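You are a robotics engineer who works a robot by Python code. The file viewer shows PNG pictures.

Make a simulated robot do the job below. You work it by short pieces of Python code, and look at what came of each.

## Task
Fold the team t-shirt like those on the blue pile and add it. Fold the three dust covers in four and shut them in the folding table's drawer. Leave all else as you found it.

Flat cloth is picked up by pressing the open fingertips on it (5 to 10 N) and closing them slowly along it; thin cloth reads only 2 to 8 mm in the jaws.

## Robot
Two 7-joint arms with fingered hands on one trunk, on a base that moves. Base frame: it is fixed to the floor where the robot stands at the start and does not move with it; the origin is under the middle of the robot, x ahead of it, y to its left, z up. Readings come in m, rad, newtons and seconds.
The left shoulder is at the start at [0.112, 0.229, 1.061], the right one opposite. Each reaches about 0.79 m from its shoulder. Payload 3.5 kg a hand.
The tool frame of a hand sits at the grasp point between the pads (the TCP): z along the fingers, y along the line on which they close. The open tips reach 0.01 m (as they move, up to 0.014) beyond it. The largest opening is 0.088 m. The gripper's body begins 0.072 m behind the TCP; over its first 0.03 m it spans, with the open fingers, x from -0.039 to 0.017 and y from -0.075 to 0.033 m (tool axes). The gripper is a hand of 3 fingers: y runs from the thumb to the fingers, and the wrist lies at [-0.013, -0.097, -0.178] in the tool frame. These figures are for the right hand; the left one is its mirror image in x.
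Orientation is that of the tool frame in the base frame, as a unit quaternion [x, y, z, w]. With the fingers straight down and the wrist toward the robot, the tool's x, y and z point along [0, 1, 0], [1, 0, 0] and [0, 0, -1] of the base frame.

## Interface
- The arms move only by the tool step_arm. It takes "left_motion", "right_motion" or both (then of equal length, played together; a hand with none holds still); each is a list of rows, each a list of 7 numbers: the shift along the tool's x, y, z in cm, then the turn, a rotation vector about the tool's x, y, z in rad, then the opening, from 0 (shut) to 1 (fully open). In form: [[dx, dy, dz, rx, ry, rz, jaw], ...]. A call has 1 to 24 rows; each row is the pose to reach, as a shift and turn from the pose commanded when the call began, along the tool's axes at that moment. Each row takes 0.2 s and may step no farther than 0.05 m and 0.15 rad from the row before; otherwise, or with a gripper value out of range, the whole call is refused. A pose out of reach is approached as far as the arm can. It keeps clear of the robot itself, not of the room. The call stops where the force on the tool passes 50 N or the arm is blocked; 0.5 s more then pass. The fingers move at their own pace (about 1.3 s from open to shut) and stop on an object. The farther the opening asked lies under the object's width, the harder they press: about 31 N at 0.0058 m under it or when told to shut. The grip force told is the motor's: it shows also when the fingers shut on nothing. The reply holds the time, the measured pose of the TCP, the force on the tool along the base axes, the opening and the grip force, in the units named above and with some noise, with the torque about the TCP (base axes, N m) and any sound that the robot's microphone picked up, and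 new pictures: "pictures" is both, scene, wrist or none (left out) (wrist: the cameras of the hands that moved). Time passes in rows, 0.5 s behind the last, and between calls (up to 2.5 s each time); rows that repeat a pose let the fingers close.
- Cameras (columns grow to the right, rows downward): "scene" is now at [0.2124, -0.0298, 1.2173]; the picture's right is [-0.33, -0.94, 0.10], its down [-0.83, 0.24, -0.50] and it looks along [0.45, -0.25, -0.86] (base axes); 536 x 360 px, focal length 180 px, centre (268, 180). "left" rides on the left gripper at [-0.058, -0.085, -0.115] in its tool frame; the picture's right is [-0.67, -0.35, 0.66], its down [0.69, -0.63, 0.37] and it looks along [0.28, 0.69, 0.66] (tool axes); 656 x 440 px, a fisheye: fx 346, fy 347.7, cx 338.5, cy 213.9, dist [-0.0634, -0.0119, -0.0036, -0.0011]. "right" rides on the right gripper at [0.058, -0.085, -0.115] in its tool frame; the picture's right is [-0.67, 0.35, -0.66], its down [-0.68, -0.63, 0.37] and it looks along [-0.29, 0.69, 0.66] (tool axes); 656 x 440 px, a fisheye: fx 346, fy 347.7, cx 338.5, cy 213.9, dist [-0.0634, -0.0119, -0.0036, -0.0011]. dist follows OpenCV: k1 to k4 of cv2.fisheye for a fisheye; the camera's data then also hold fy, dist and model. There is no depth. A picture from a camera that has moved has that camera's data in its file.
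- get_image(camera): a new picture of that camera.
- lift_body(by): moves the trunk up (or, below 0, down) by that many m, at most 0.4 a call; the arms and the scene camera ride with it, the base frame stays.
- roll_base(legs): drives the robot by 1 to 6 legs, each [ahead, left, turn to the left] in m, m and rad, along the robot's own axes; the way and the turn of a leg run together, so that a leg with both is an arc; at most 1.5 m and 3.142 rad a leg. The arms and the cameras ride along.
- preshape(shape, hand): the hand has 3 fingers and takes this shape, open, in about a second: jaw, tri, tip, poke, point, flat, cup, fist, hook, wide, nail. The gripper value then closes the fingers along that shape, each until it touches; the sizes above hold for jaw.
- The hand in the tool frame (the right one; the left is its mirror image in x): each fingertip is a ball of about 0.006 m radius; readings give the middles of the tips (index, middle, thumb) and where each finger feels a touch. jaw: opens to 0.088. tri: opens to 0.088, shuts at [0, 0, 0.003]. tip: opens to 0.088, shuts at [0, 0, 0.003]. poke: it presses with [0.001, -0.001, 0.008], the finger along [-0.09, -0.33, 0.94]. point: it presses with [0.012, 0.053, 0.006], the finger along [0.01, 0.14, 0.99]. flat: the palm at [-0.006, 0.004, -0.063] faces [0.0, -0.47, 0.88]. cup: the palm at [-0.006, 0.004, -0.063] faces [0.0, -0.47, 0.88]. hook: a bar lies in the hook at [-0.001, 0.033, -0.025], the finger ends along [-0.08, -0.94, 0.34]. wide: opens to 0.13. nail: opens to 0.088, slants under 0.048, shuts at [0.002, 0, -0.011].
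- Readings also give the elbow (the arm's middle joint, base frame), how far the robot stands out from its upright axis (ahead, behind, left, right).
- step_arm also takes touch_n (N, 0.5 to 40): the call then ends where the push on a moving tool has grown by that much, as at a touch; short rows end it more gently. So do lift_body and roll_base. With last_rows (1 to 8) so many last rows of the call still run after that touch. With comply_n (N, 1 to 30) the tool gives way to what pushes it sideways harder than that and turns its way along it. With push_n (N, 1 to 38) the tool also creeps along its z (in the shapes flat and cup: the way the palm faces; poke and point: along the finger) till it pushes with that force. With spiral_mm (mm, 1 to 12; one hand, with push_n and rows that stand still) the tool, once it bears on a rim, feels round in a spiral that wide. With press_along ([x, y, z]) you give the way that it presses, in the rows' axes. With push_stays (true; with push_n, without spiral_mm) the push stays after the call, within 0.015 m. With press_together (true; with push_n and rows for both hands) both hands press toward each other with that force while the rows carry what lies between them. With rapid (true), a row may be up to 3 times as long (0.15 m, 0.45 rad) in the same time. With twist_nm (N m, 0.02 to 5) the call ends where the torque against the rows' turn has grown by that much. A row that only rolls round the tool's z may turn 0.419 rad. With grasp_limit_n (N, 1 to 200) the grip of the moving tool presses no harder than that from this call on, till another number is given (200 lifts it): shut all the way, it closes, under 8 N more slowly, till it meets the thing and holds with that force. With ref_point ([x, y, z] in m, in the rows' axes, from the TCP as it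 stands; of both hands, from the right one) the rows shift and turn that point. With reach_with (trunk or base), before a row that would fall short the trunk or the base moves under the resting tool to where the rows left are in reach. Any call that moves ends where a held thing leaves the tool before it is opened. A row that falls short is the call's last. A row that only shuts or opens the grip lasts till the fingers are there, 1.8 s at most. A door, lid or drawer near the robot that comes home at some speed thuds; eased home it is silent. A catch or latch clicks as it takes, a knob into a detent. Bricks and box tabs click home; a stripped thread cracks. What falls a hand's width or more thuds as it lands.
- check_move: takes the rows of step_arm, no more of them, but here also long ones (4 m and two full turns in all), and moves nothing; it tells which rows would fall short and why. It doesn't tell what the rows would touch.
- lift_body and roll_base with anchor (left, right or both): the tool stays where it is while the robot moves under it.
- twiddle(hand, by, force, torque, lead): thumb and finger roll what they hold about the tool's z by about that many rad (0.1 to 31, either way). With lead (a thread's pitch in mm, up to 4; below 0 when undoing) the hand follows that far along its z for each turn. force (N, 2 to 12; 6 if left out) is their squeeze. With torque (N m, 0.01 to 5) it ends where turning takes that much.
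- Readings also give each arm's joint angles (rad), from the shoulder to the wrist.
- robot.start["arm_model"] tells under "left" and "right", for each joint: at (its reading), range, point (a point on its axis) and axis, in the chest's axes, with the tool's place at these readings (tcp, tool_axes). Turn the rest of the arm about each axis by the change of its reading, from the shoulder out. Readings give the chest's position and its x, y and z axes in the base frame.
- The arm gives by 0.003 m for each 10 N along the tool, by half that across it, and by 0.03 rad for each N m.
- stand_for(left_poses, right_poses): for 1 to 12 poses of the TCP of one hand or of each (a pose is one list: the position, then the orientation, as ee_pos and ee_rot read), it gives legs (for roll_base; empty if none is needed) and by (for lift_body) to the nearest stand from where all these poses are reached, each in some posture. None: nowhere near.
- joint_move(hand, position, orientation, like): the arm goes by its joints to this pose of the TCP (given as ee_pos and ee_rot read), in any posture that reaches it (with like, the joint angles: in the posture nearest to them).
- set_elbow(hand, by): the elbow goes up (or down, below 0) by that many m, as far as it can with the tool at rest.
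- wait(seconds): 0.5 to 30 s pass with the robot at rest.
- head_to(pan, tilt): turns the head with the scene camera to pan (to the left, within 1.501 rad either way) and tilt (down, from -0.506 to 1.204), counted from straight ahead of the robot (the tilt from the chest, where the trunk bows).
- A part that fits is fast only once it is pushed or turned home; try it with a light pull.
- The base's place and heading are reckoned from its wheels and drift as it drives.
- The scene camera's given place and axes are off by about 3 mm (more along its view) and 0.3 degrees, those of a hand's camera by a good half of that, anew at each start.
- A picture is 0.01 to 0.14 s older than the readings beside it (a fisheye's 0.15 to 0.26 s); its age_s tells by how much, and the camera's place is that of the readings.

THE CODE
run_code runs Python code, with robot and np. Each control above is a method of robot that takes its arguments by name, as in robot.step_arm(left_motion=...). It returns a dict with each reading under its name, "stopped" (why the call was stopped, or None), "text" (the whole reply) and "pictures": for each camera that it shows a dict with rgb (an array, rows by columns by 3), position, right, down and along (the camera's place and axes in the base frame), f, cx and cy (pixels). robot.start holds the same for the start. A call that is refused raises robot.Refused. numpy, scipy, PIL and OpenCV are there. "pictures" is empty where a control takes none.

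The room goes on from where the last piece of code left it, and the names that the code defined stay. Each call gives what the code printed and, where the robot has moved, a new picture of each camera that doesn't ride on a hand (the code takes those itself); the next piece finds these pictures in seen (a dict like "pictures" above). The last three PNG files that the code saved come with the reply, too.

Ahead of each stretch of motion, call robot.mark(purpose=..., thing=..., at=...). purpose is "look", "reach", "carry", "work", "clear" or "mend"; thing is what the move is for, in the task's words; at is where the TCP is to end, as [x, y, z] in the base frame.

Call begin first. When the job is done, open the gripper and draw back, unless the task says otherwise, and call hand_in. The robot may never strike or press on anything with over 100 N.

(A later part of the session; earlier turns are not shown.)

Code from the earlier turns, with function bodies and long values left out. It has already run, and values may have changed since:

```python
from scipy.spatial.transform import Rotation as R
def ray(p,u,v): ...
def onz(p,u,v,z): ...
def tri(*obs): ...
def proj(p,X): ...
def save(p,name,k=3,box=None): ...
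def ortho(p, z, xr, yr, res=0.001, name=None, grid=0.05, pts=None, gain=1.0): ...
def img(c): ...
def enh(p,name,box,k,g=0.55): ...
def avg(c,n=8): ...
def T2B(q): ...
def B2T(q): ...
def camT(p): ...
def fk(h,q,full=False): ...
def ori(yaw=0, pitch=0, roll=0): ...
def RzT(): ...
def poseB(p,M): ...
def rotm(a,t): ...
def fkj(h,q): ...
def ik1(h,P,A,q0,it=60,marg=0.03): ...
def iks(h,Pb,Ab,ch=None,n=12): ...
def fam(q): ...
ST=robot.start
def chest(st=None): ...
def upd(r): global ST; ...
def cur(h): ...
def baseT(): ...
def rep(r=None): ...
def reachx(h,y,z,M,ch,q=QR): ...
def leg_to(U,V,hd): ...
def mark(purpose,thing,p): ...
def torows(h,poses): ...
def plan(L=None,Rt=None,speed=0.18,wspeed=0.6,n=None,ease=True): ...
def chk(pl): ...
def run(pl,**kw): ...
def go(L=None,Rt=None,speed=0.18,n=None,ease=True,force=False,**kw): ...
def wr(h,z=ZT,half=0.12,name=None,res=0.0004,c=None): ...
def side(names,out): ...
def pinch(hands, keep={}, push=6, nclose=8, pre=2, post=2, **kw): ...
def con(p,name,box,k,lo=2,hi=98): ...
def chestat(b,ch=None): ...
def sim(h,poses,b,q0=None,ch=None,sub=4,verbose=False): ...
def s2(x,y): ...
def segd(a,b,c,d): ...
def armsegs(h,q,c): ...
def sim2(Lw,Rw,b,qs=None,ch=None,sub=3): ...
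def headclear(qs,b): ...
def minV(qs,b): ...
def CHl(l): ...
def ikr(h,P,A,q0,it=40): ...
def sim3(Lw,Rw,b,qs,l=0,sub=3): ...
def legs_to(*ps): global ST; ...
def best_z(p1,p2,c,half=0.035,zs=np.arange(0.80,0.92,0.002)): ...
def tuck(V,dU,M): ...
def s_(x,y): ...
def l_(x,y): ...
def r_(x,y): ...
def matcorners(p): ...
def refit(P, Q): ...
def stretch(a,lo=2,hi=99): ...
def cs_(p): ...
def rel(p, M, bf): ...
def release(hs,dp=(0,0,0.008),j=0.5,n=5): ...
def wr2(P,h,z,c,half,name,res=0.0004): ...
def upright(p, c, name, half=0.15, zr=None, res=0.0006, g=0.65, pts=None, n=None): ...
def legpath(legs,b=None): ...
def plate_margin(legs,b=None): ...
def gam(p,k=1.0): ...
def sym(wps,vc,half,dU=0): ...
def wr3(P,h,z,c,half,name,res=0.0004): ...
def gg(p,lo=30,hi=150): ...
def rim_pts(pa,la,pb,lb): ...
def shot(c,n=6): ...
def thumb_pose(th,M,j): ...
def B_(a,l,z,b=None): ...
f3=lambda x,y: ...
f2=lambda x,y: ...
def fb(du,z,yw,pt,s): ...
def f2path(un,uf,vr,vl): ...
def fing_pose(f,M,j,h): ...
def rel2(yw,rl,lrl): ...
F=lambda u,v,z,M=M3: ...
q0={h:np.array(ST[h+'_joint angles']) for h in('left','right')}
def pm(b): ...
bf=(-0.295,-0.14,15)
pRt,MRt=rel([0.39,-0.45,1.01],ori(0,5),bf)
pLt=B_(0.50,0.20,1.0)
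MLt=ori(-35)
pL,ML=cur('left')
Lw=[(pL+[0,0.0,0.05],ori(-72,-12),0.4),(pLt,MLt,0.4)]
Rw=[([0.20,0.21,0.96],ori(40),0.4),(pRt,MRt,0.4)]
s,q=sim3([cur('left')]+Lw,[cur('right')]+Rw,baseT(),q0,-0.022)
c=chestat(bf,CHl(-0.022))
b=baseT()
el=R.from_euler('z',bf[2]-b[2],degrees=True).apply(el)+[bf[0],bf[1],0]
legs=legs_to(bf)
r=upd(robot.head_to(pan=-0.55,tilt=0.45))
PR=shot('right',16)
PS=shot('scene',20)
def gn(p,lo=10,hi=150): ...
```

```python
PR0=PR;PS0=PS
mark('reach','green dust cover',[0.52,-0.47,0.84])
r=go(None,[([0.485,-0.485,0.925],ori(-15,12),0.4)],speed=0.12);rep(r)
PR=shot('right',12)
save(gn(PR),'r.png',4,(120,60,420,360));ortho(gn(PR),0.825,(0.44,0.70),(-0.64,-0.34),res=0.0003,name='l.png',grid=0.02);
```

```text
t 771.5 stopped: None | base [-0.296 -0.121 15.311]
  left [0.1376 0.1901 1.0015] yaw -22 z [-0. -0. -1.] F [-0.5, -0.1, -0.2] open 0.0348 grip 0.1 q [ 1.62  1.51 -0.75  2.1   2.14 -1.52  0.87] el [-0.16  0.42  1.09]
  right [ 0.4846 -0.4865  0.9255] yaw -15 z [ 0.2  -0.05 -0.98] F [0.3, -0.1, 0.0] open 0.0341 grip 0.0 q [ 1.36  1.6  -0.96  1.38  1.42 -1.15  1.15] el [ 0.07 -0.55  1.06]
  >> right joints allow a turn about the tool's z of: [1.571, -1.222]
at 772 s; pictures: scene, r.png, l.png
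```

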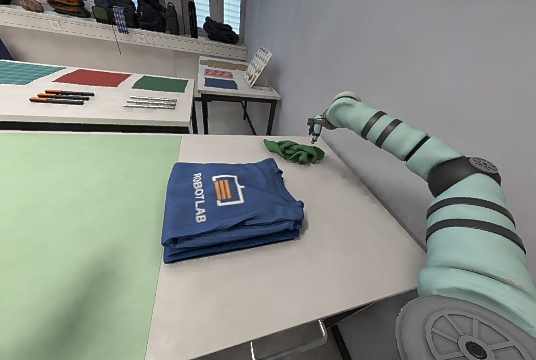

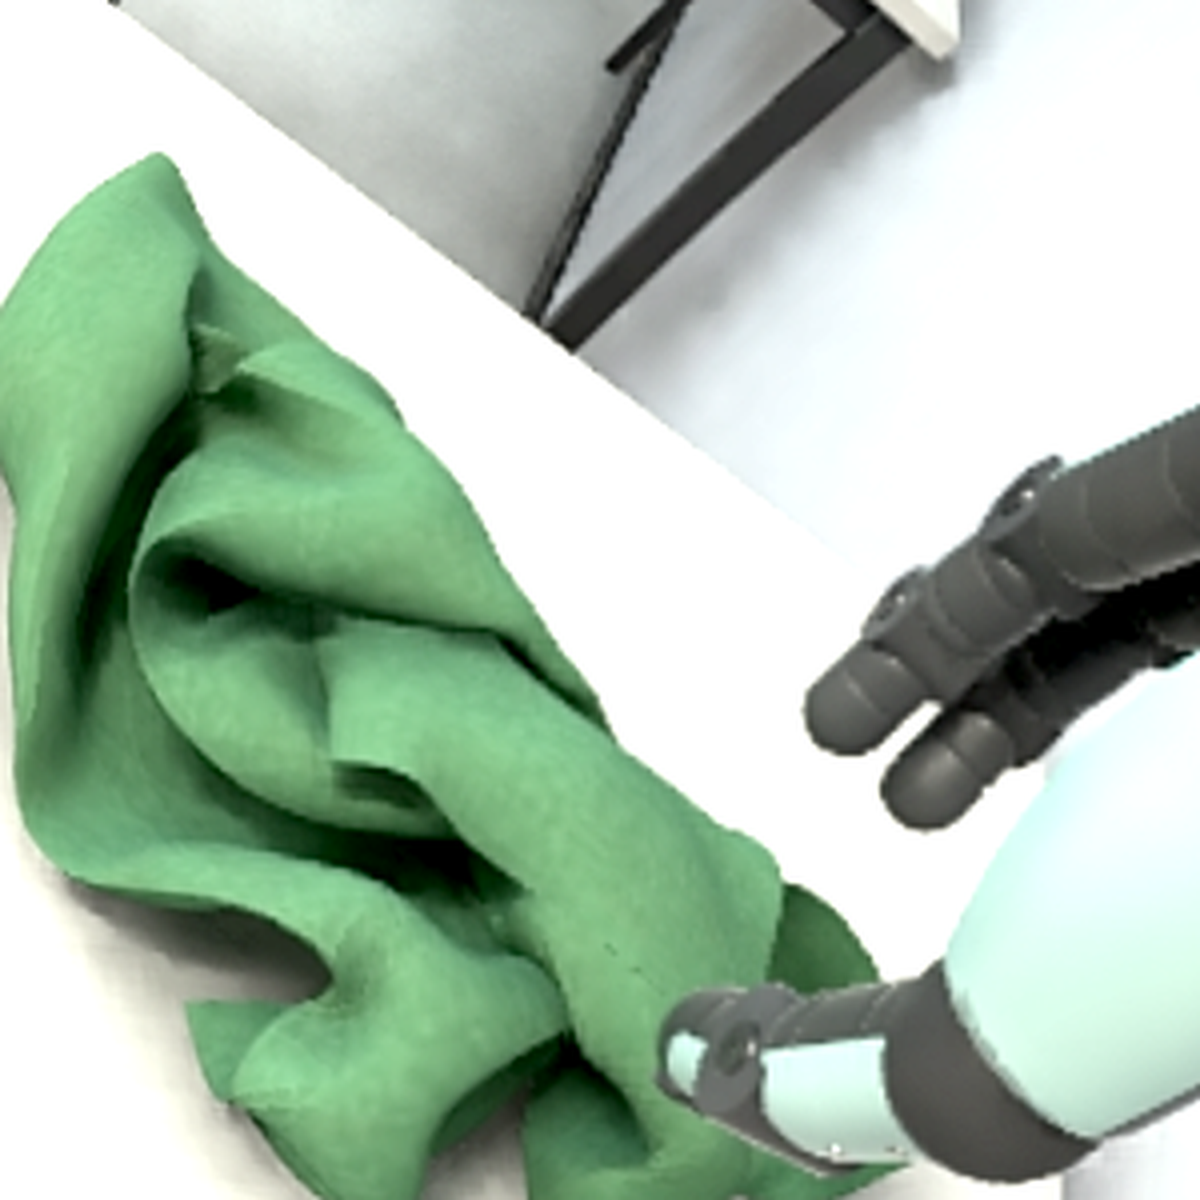

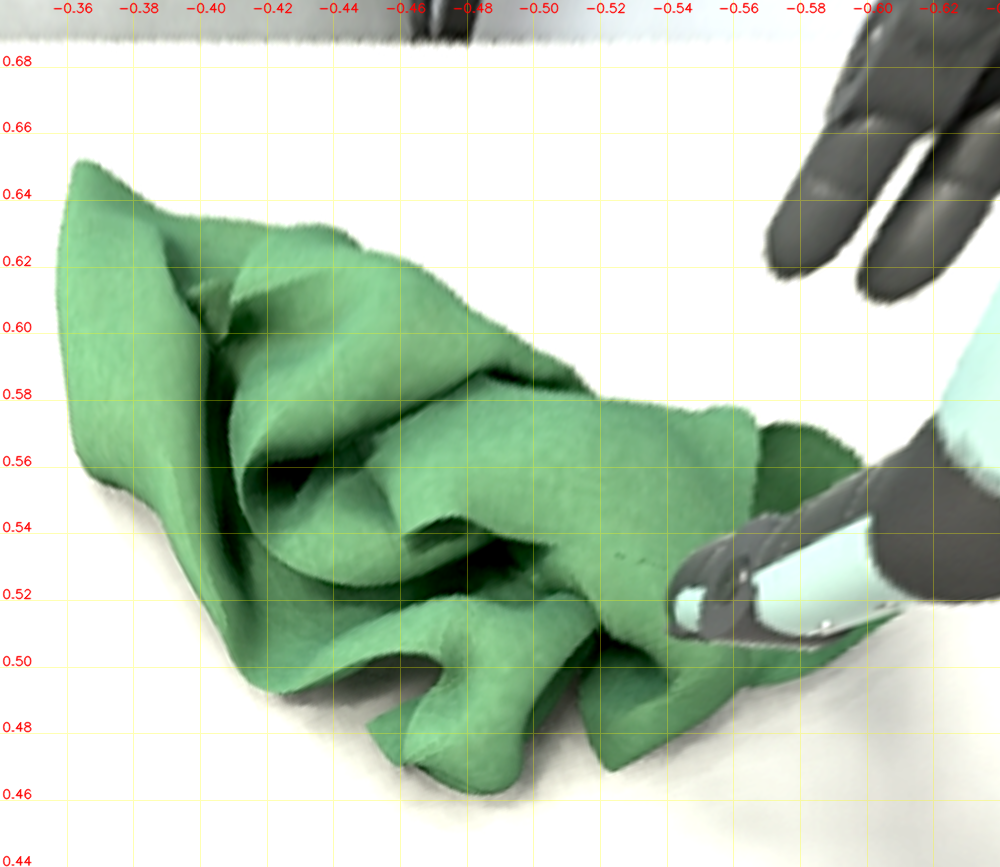

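```python
A=lambda x,y:(PR,120+x/4-.375,60+y/4-.375);B=lambda x,y:(PR0,200+x/7-.43,120+y/7-.43)
for n,a,b in [('tip',(188,1002),(248,1050)),('lobe end',(232,1098),(280,1135)),('notch',(330,985),(436,1020)),('lobe root',(560,985),(665,1085)),('G2',(335,760),(482,822)),('far',(160,153),(368,78))]:
    print(n,tri(A(*a),B(*b)))
save(gn(PR),'r.png',9,(150,265,290,385));save(gn(PR0),'l.png',11,(215,235,315,325))
```

```text
tip (array([ 0.4904, -0.453 ,  0.8081]), [0.001, 0.001])
lobe end (array([ 0.4688, -0.4585,  0.8311]), [0.0011, 0.0011])
notch (array([ 0.4777, -0.4586,  0.8643]), [0.0003, 0.0003])
lobe root (array([ 0.4899, -0.4887,  0.8719]), [0.0008, 0.0008])
G2 (array([ 0.5236, -0.4545,  0.8463]), [0.0007, 0.0007])
far (array([ 0.6818, -0.3582,  0.801 ]), [0.0005, 0.0005])
at 772 s; pictures: r.png, l.png
```

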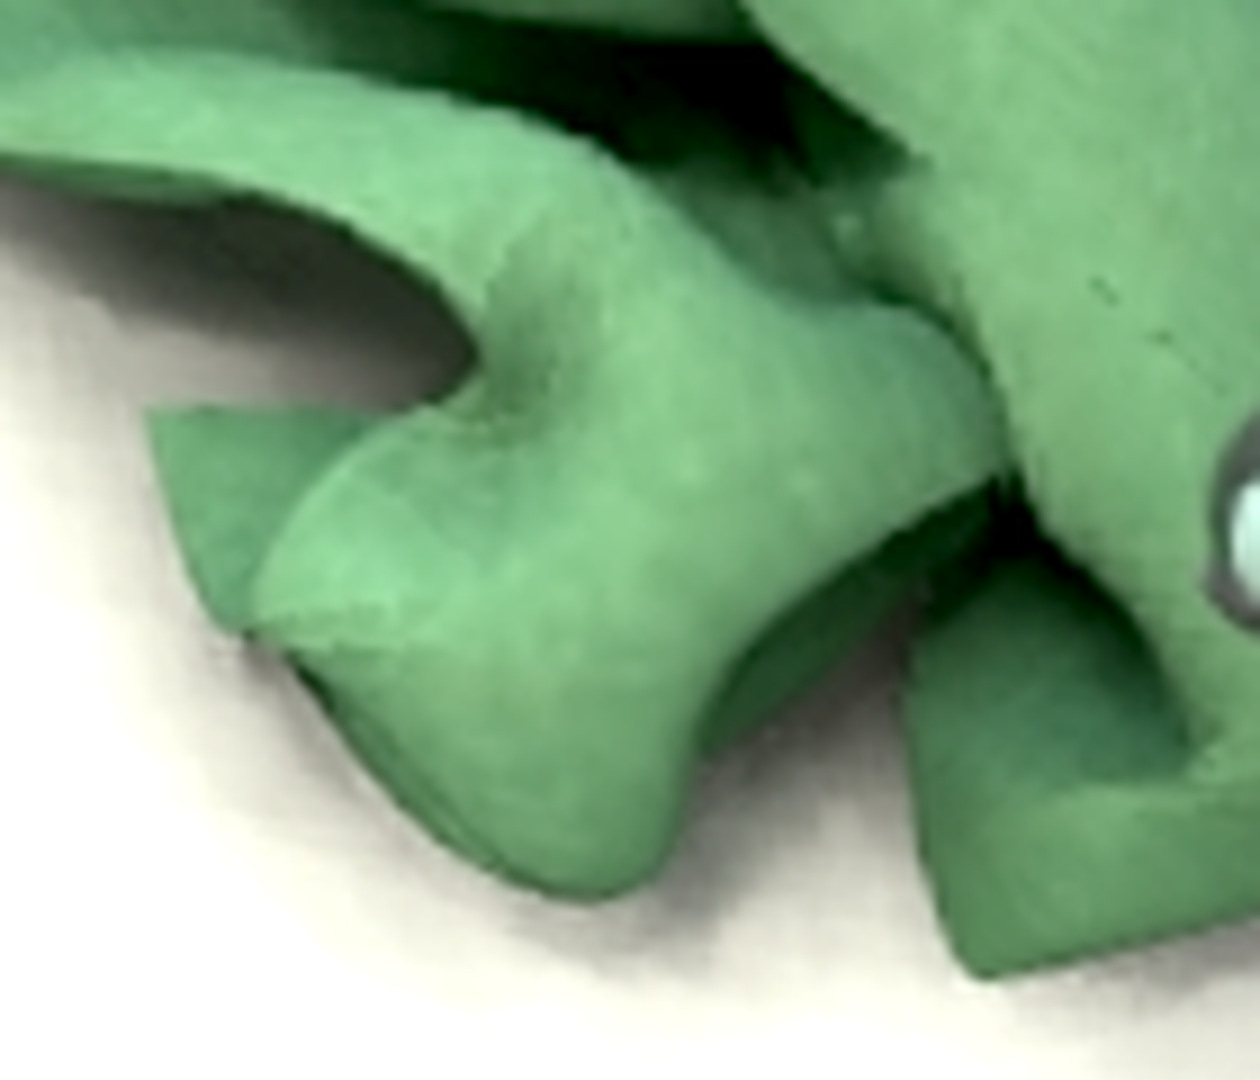

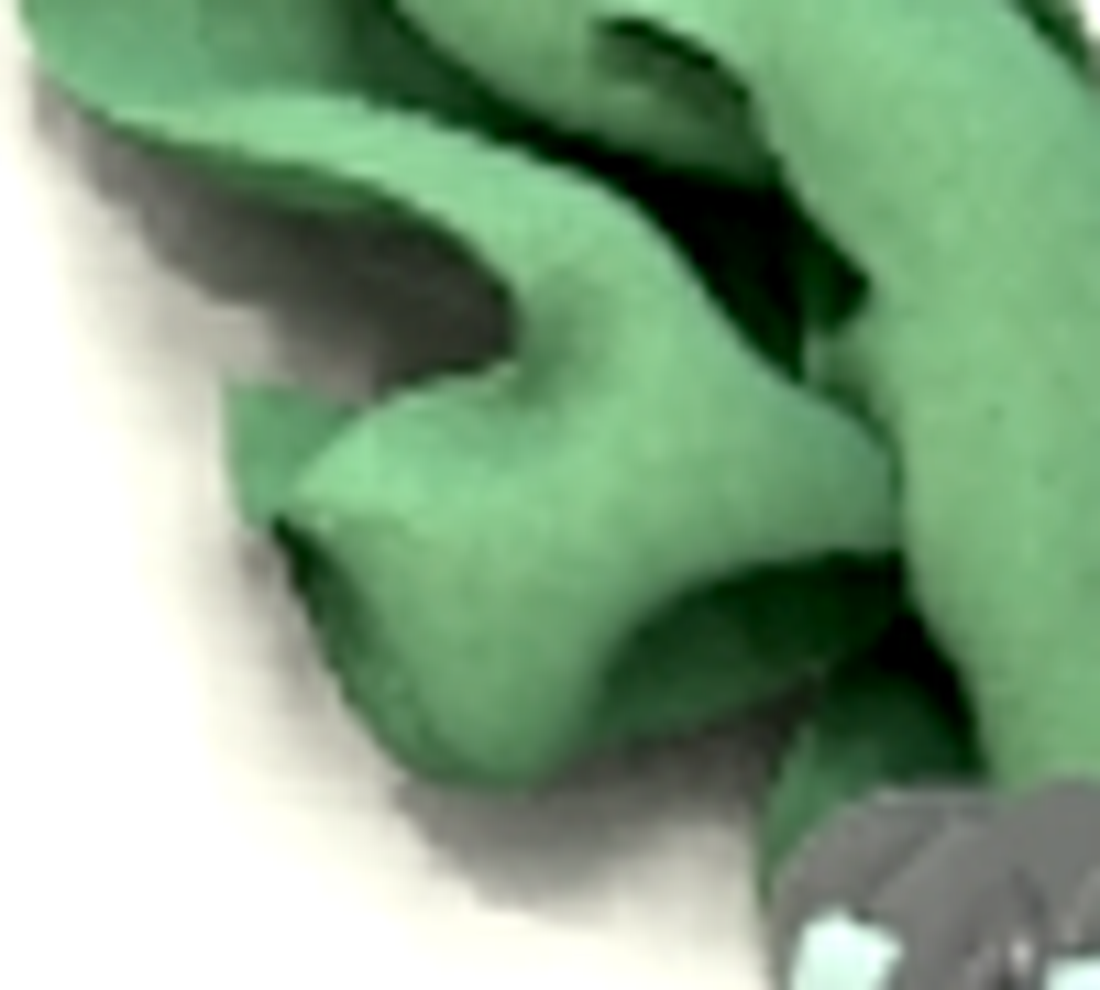

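```python
pG=np.array([0.477,-0.478,0.817]);MG=ori(-12,4)
mark('reach','green dust cover',pG)
r=go(None,[(pG+[-0.002,0,0.045],MG,0.48),(pG,MG,0.48)],speed=0.08);rep(r)
PR=shot('right',3);save(gn(PR),'a.png',3,(120,130,420,400))
r=pinch(['right'],{},push=5,nclose=7,pre=1);rep(r);print(ST['right_fingertips'])
PR=shot('right',3);save(gn(PR),'r.png',3,(120,130,420,400))
```

```text
t 773.5 stopped: None | base [-0.296 -0.121 15.311]
  left [0.1378 0.1902 1.0013] yaw -22 z [-0. -0. -1.] F [-0.2, -0.2, 0.0] open 0.0348 grip 0.1 q [ 1.62  1.51 -0.75  2.1   2.14 -1.52  0.87] el [-0.16  0.42  1.09]
  right [ 0.4768 -0.4783  0.8154] yaw -12 z [ 0.07 -0.02 -1.  ] F [0.8, 0.1, 0.3] open 0.041 grip 0.1 q [ 1.22  1.49 -1.    1.31  1.42 -1.03  1.09] el [ 0.09 -0.54  1.02]
  >> right joints allow a turn about the tool's z of: [1.571, -1.222]
t 777.9 stopped: None | base [-0.296 -0.121 15.311]
  left [0.1373 0.1905 1.0014] yaw -22 z [-0. -0. -1.] F [0.2, -0.4, 0.4] open 0.0348 grip 0.1 q [ 1.61  1.5  -0.75  2.1   2.14 -1.52  0.87] el [-0.15  0.42  1.09]
  right [ 0.4778 -0.4783  0.8103] yaw -12 z [ 0.07 -0.02 -1.  ] F [1.0, -1.5, 6.2] open 0.006 grip 30.9 q [ 1.21  1.48 -1.    1.3   1.4  -1.01  1.09] el [ 0.09 -0.55  1.02]
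  >> right joints allow a turn about the tool's z of: [1.571, -1.047]
[[0.0057, 0.0079, 0.0028], [-0.0101, 0.0048, 0.0021], [-0.0009, -0.0009, -0.0011]]
at 780 s; pictures: scene, a.png, r.png
```

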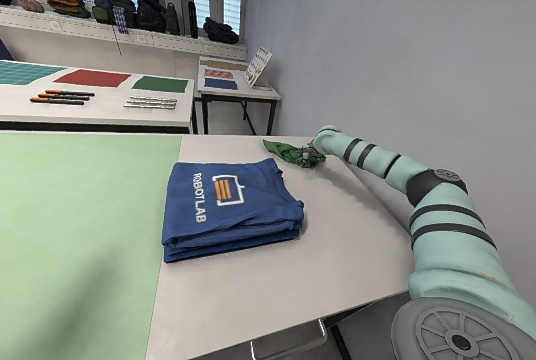

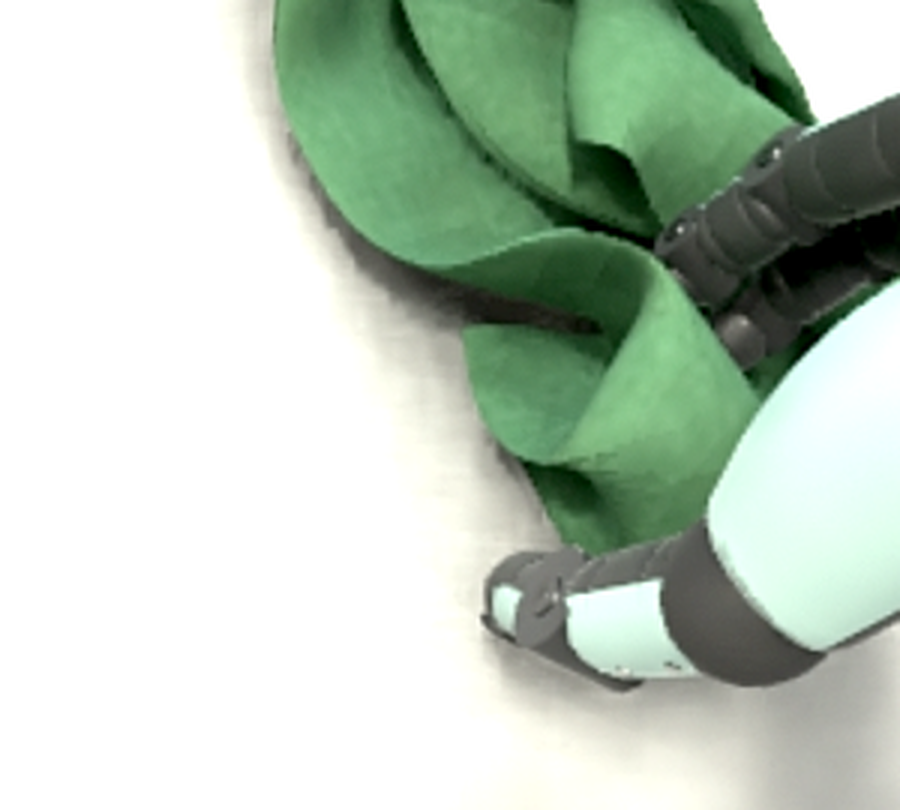

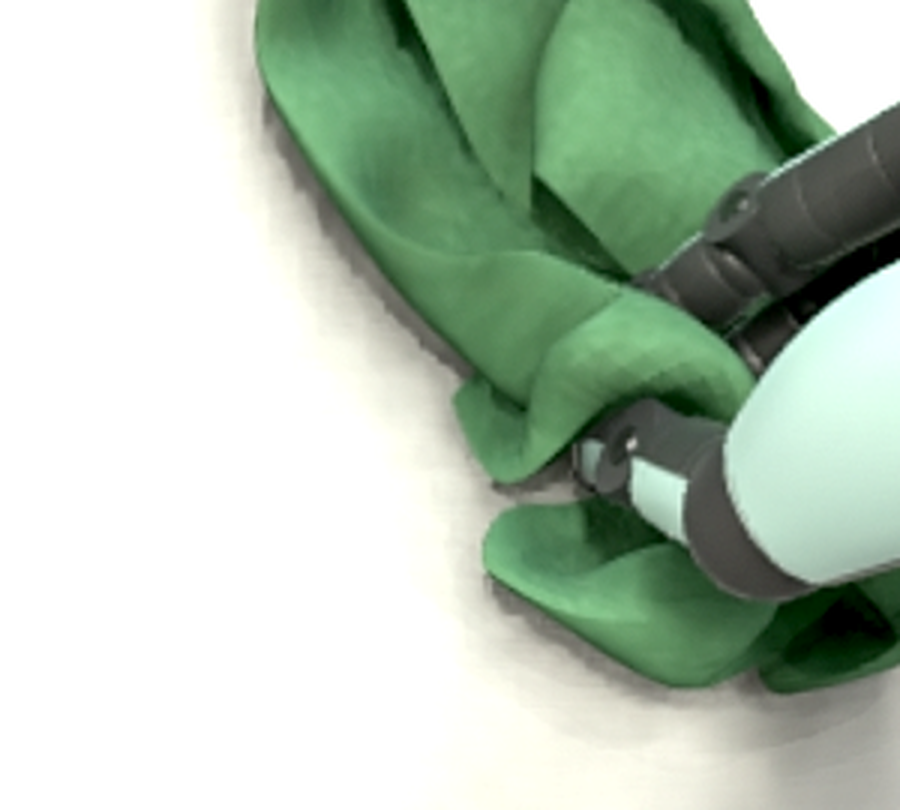

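```python
q0={h:np.array(ST[h+'_joint angles']) for h in('left','right')}
b=baseT()
Rw=[([0.468,-0.482,0.90],ori(-8,6),0),([0.40,-0.485,1.10],ori(5,14),0),([0.31,-0.45,1.31],ori(28,28),0),(B_(0.52,-0.20,1.37),ori(15+42,32),0),(B_(0.50,-0.06,1.37),ori(15+60,32),0)]
L=cur('left')
s,q=sim3([L]*(len(Rw)+1),[cur('right')]+Rw,b,q0,-0.022);print(s,q['right'].round(2))
pl=plan(None,Rw,speed=0.18);print(len(pl['right']),chk(pl));print([np.round(w[0],2) for w in Rw])
```

```text
{'err': 0.0, 'clear': 0.291, 'el': 1.01, 'head': 0.198, 'minV': -0.63} [ 2.4   0.88 -0.52  1.1   2.29 -1.8   0.63]
28 every row is in reach
[array([ 0.47, -0.48,  0.9 ]), array([ 0.4 , -0.48,  1.1 ]), array([ 0.31, -0.45,  1.31]), array([ 0.26, -0.18,  1.37]), array([ 0.2 , -0.05,  1.37])]
at 784 s; pictures: scene
```

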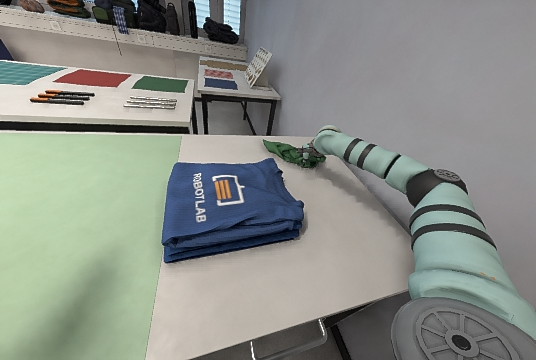

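```python
Rw[2]=([0.30,-0.46,1.35],ori(30,30),0)
mark('carry','green dust cover',Rw[-1][0])
r=go(None,Rw[:3],speed=0.17);rep(r)
PS=shot('scene',3);save(PS,'s.png',2);upright(PS,cur('right')[0],'u.png',half=0.2,g=0.8);
```

```text
t 789.4 stopped: None | base [-0.296 -0.121 15.311]
  left [0.1378 0.1902 1.0012] yaw -22 z [-0. -0. -1.] F [-0.2, 0.2, 0.3] open 0.0348 grip 0.0 q [ 1.62  1.5  -0.75  2.1   2.14 -1.52  0.87] el [-0.15  0.42  1.09]
  right [ 0.3015 -0.4609  1.3492] yaw 30 z [ 0.43  0.26 -0.87] F [0.0, -0.1, -0.6] open 0.0019 grip 30.5 q [ 2.38  1.51 -0.55  0.88  2.21 -2.21  0.56] el [ 0.06 -0.51  1.19]
  >> right joints allow a turn about the tool's z of: [2.094, -0.349]
at 792 s; pictures: scene, s.png, u.png
```

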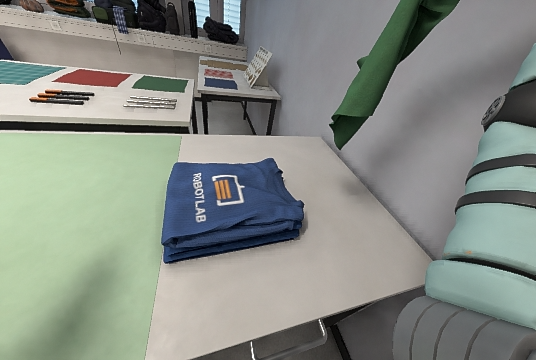

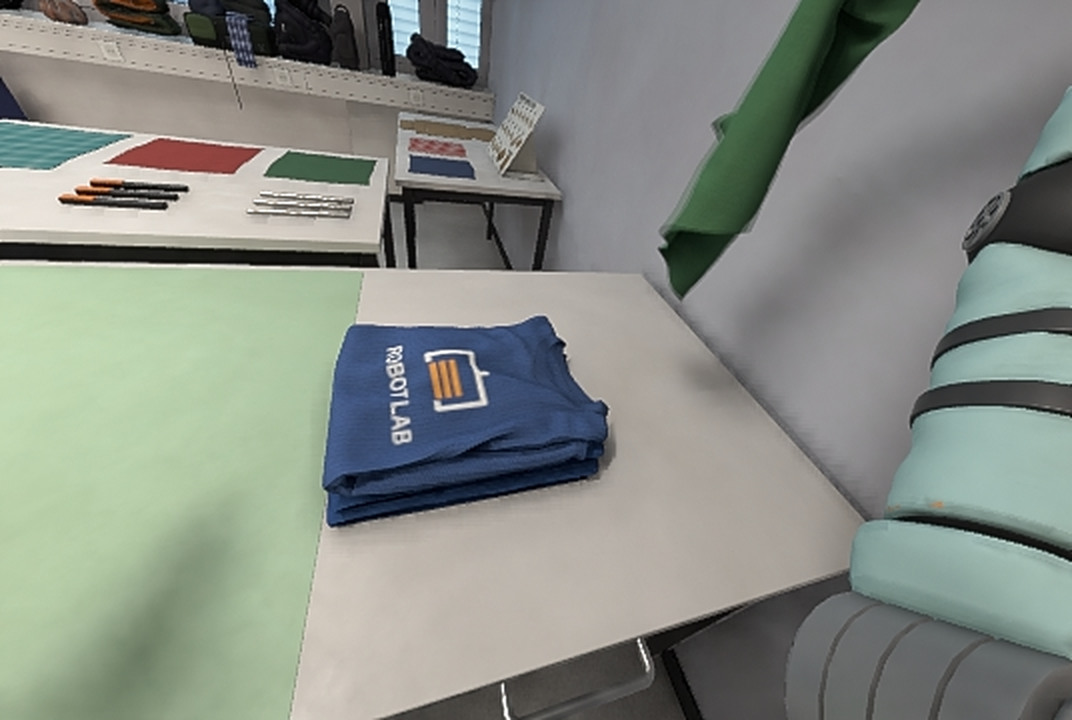

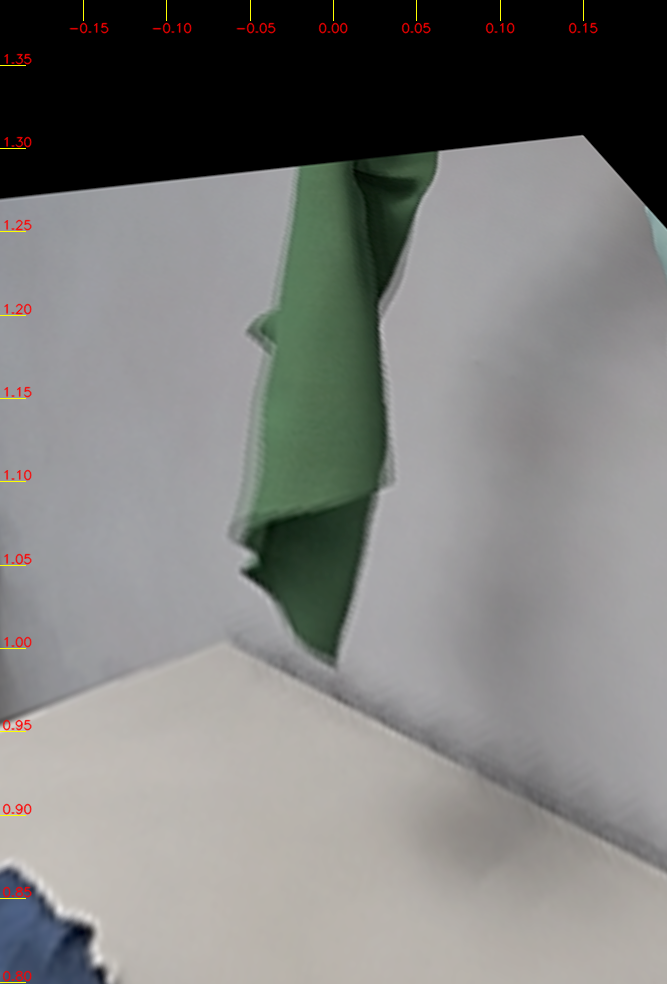

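```python
bf=(-0.29,0.30,0)
legs=legs_to(bf);print(legs,plate_margin(legs),min(pm(x) for x in legpath(legs)));print(np.round(legpath(legs)[::4],3))
legs2=legs_to((-0.335,0.03,6),bf);print(legs2,min(pm(x) for x in legpath(legs2)))
```

```text
[[0.06223703296255127, 0.4180034593436669, -0.26722956264791126]] 0.036 0.027
[[-0.298 -0.1   14.546]
 [-0.305 -0.016 11.483]
 [-0.307  0.068  8.421]
 [-0.305  0.153  5.359]
 [-0.298  0.237  2.297]]
[[-0.010381121818811668, 0.1560902491063074, -0.16250980752825148], [0.05909603607138627, 0.26739702029120094, -0.1047197551196598]] 0.026
at 792 s; pictures: none, as the robot has not moved
```

```python
mark('carry','green dust cover',B_(0.52,-0.06,1.30,bf))
r=go([(B_(0.47,0.24,1.0),ori(15-50,5),0.4)]*2,[(B_(0.56,-0.24,1.34),ori(15+35,28),0),(B_(0.52,-0.06,1.30),ori(15+55,25),0)],speed=0.17);rep(r)
r=upd(robot.roll_base(legs=legs_to(bf)));rep(r)
r=upd(robot.head_to(pan=0,tilt=0.35))
```

```text
t 797.1 stopped: None | base [-0.296 -0.121 15.311]
  left [0.095  0.2341 1.0008] yaw -35 z [ 0.07 -0.05 -1.  ] F [0.2, 0.7, 0.7] open 0.0348 grip 0.1 q [ 1.32  1.83 -0.58  2.13  2.4  -1.2   0.23] el [-0.25  0.42  1.11]
  right [ 0.2253 -0.0423  1.297 ] yaw 70 z [ 0.14  0.39 -0.91] F [0.1, 0.0, -0.7] open 0.0019 grip 30.9 q [ 2.22  0.93 -0.57  1.34  2.23 -1.78  0.74] el [ 0.15 -0.36  1.18]
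  >> left joints allow a turn about the tool's z of: [0.698, -1.745]
  >> right joints allow a turn about the tool's z of: [1.92, -1.047]
t 800.3 stopped: None | base [-0.286  0.282 -0.216]
  left [0.187  0.5204 1.0007] yaw -50 z [ 0.06 -0.07 -1.  ] F [0.2, 0.3, -0.6] open 0.0348 grip 0.1 q [ 1.32  1.83 -0.58  2.13  2.4  -1.2   0.23] el [-0.09  0.8   1.11]
  right [0.2386 0.2201 1.2964] yaw 54 z [ 0.25  0.34 -0.91] F [0.6, -0.6, 0.7] open 0.0019 grip 31.0 q [ 2.22  0.93 -0.57  1.34  2.23 -1.78  0.74] el [ 0.08 -0.06  1.18]
at 803 s; pictures: scene
```

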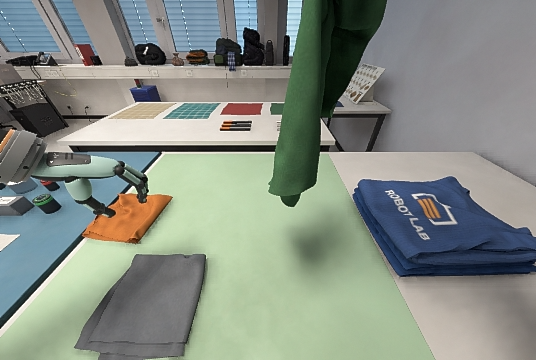

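```python
PS=shot('scene',8);PL=shot('left',6);PR=shot('right',6)
save(gn(PS,10,200),'s.png',4,(150,0,420,260));save(gn(PL,10,190),'l.png',2);save(gn(PR,10,190),'r.png',2)
```

```text
at 820 s; pictures: s.png, l.png, r.png
```

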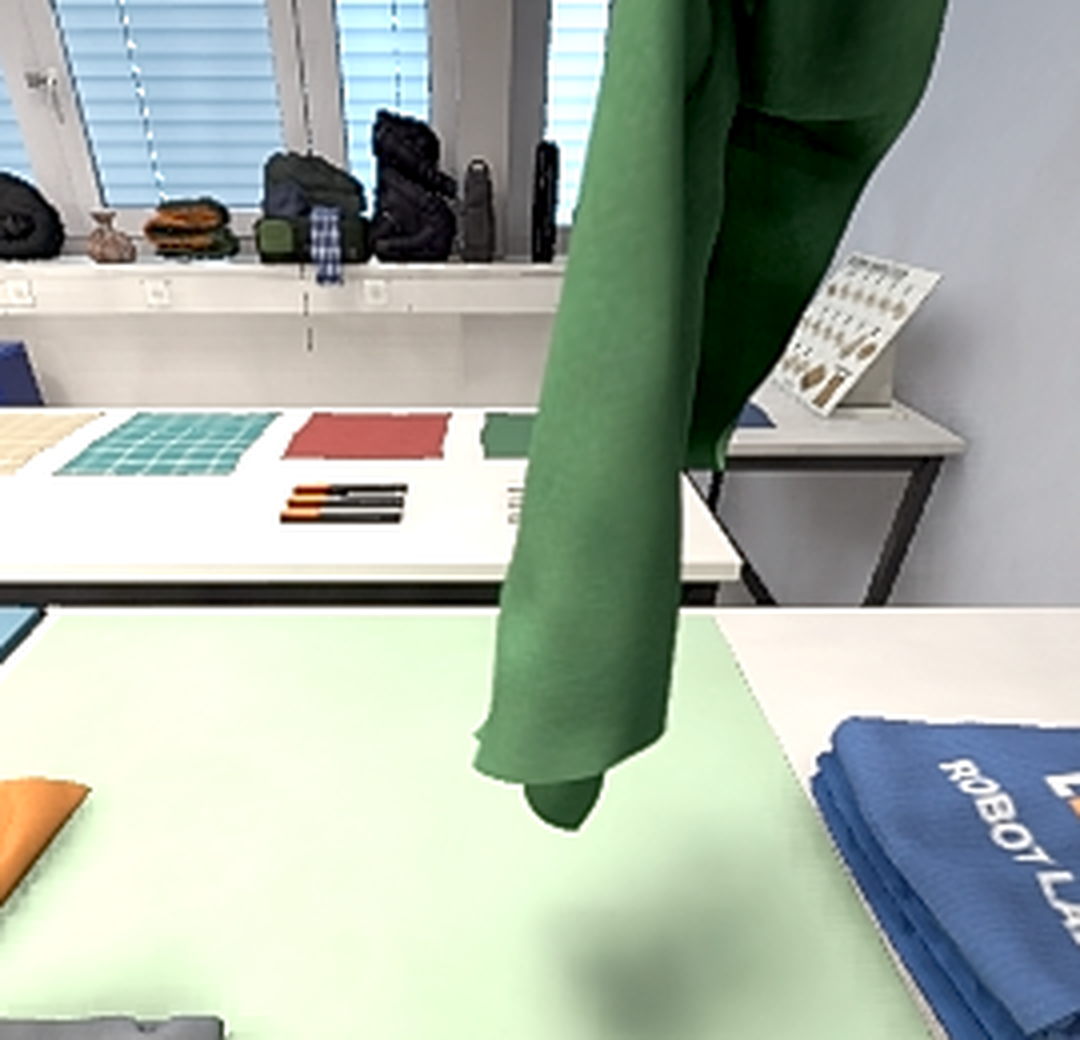

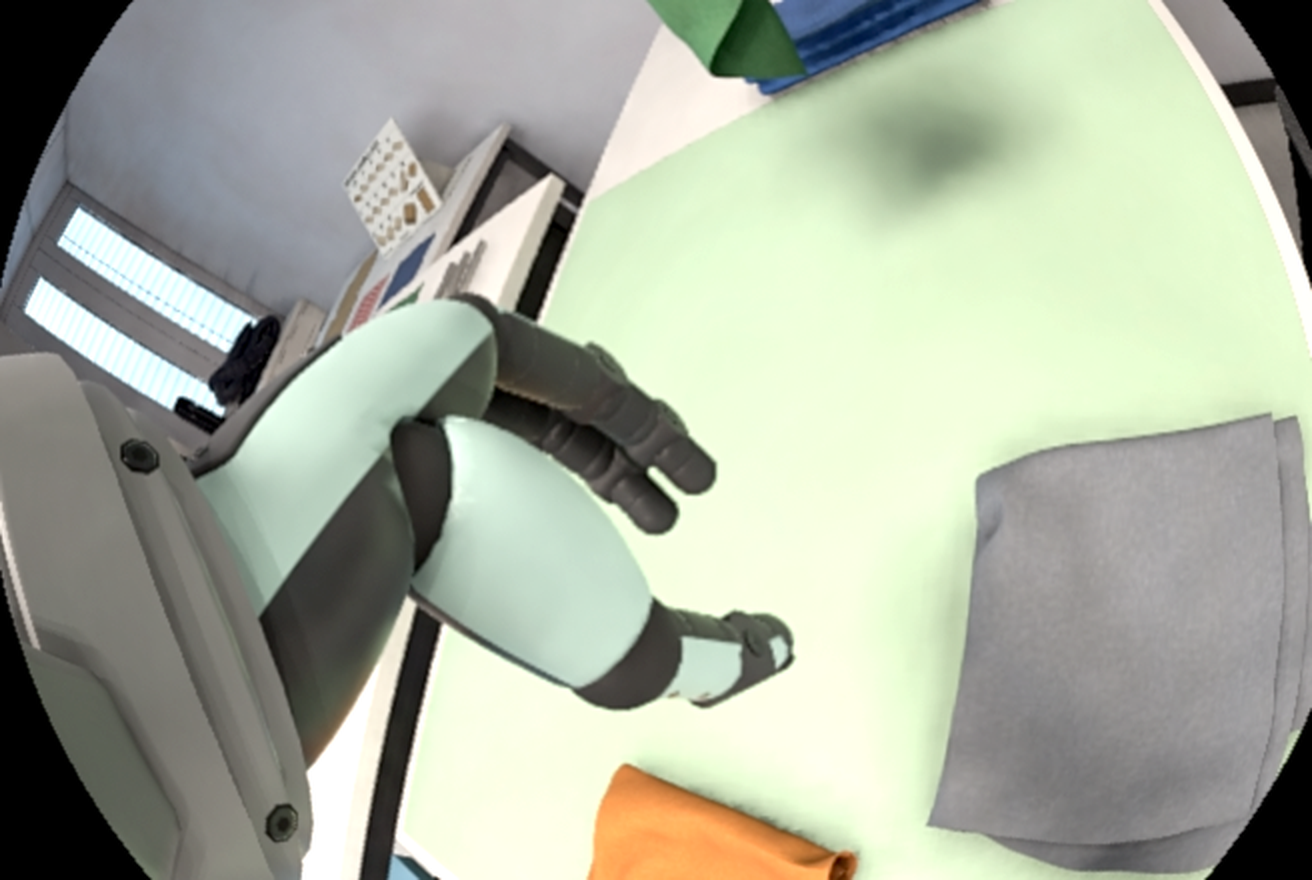

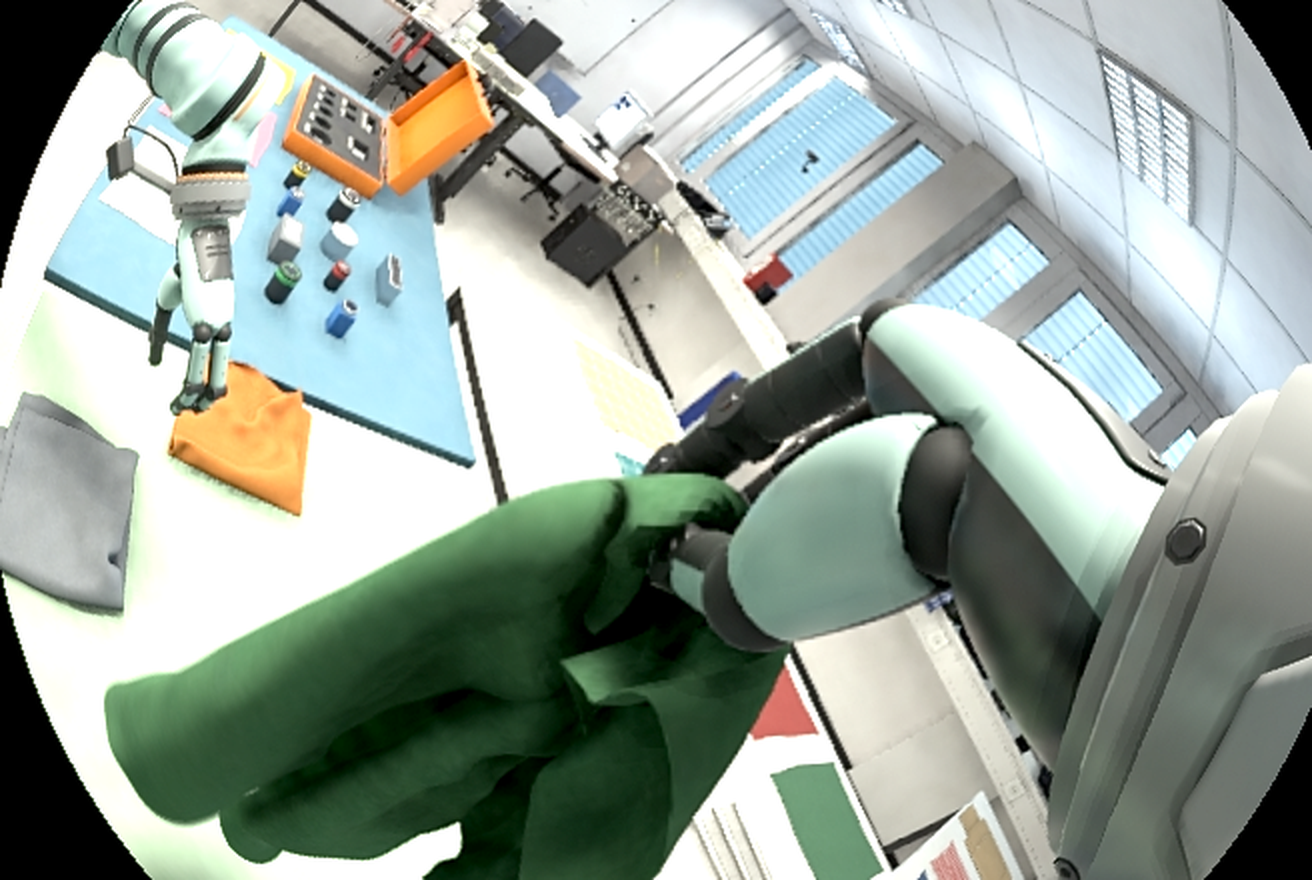

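```python
save(gn(PS,5,150),'s.png',14,(255,160,335,220));save(gn(PL,5,150),'l.png',8,(300,0,430,70))
c0,e=tri((PS,150+578/4-.375,830/4-.375),(PL,*f2(805,73)));print(c0,e)
q0={h:np.array(ST[h+'_joint angles']) for h in('left','right')}
for yw in (-30,0,30):
  for rl in (-80,80):
    M=ori(yw,0,rl)
    if M[1,2]>0: continue
    p=c0+[0,0,0.02]
    Lw=[cur('left'),(p-M[:,2]*0.14+[0,0,0.02],M),(p,M)]
    s,q=sim3(Lw,[cur('right')]*3,baseT(),q0,-0.022);print(yw,rl,M[:,0].round(2),M[:,1].round(2),M[:,2].round(2),s,q['left'].round(2))
```

```text
[0.2467 0.2186 0.9306] [0.0006, 0.0006]
-30 -80 [ 0.09  0.15 -0.98] [ 0.87 -0.5   0.  ] [-0.49 -0.85 -0.17] {'err': 0.0, 'clear': 0.242, 'el': 0.86, 'head': 0.196, 'minV': -0.12} [ 1.18  0.65 -0.56  1.73  2.01 -0.85  1.03]
0 -80 [ 0.    0.17 -0.98] [1. 0. 0.] [ 0.   -0.98 -0.17] {'err': 0.0, 'clear': 0.241, 'el': 1.05, 'head': 0.196, 'minV': -0.12} [ 1.96  1.04 -1.72  2.15  2.64  0.71  0.2 ]
30 -80 [-0.09  0.15 -0.98] [0.87 0.5  0.  ] [ 0.49 -0.85 -0.17] {'err': 0.055, 'clear': 0.239, 'el': 0.73, 'head': 0.139, 'minV': -0.12} [ 0.84  0.04 -0.53  2.23  0.18 -1.53  2.32]
at 820 s; pictures: s.png, l.png
```

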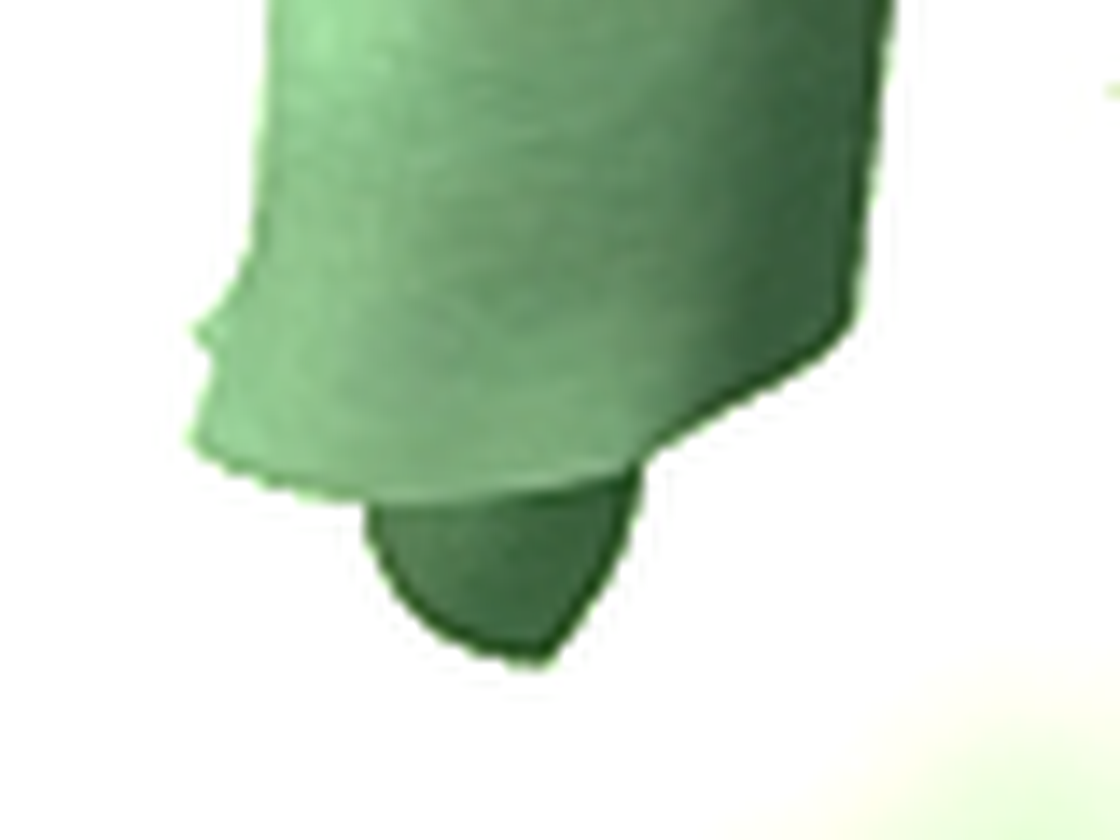

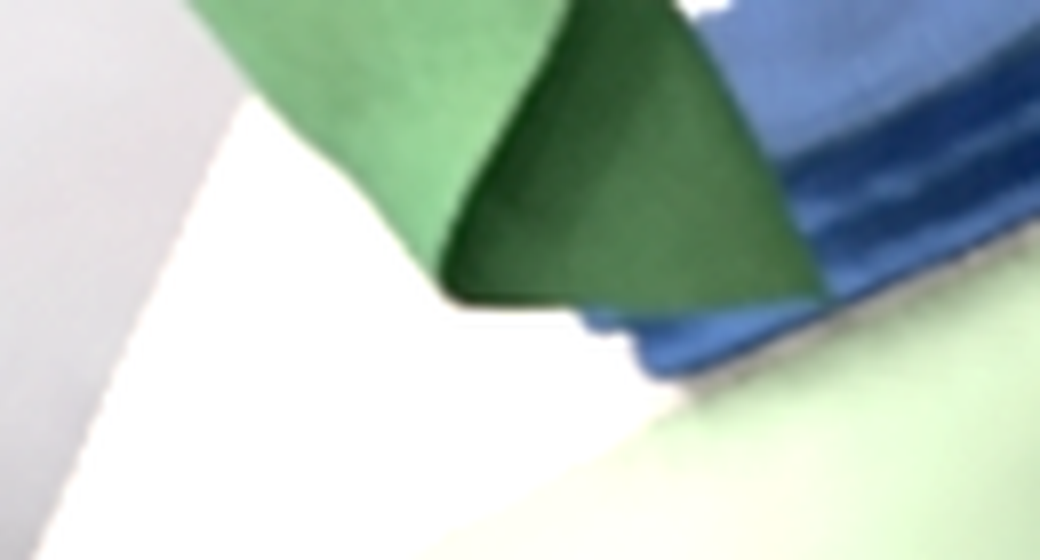

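```python
pR,MR=cur('right')
MA=ori(-30,0,-80);c1=np.array([0.247,0.222,1.0])
pre=c1+[0,0,0.018]-MA[:,2]*0.105
Lw=[([0.25,0.45,1.03],ori(-40,2,-42),0.5),(pre,MA,0.55)]
Rw=[(pR+[0,0.001,0.04],ori(62,28),0),(pR+[0,0.002,0.07],ori(69,30),0)]
print(sim3([cur('left')]+Lw,[cur('right')]+Rw,baseT(),q0,-0.022))
mark('reach','green dust cover',c1+[0,0,0.018])
r=go(Lw,Rw,speed=0.14);rep(r)
```

```text
({'err': 0.0, 'clear': 0.281, 'el': 0.91, 'head': 0.188, 'minV': -0.12}, {'left': array([ 1.2959,  0.764 , -0.3553,  1.5168,  2.3401, -1.1949,  1.0376]), 'right': array([ 2.4292,  0.7456, -0.428 ,  0.7852,  2.3631, -1.95  ,  0.4228])})
t 824.9 stopped: None | base [-0.286  0.281 -0.216]
  left [0.2986 0.3106 1.0362] yaw -30 z [-0.5  -0.85 -0.17] F [-0.7, 0.6, -0.1] open 0.0467 grip 0.0 q [ 1.35  0.92 -0.6   1.54  2.53 -1.    0.85] el [0.09 0.68 0.96]
  right [0.239  0.2227 1.3655] yaw 69 z [ 0.18  0.46 -0.87] F [1.5, -0.2, -0.5] open 0.0019 grip 30.9 q [ 2.38  0.79 -0.47  0.88  2.4  -1.9   0.43] el [ 0.07 -0.01  1.22]
  >> left joints allow a turn about the tool's z of: [1.571, -1.396]
  >> right joints allow a turn about the tool's z of: [1.92, -0.349]
at 825 s; pictures: scene
```

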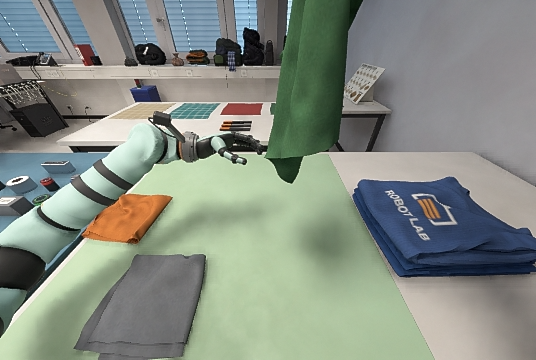

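```python
PS=shot('scene',8);PL=shot('left',6)
PS=shot('scene',8);PL=shot('left',6)
save(gn(PS,5,180),'s.png',6,(170,60,370,220));save(gn(PL,5,180),'l.png',2)
```

```text
at 849 s; pictures: s.png, l.png
```

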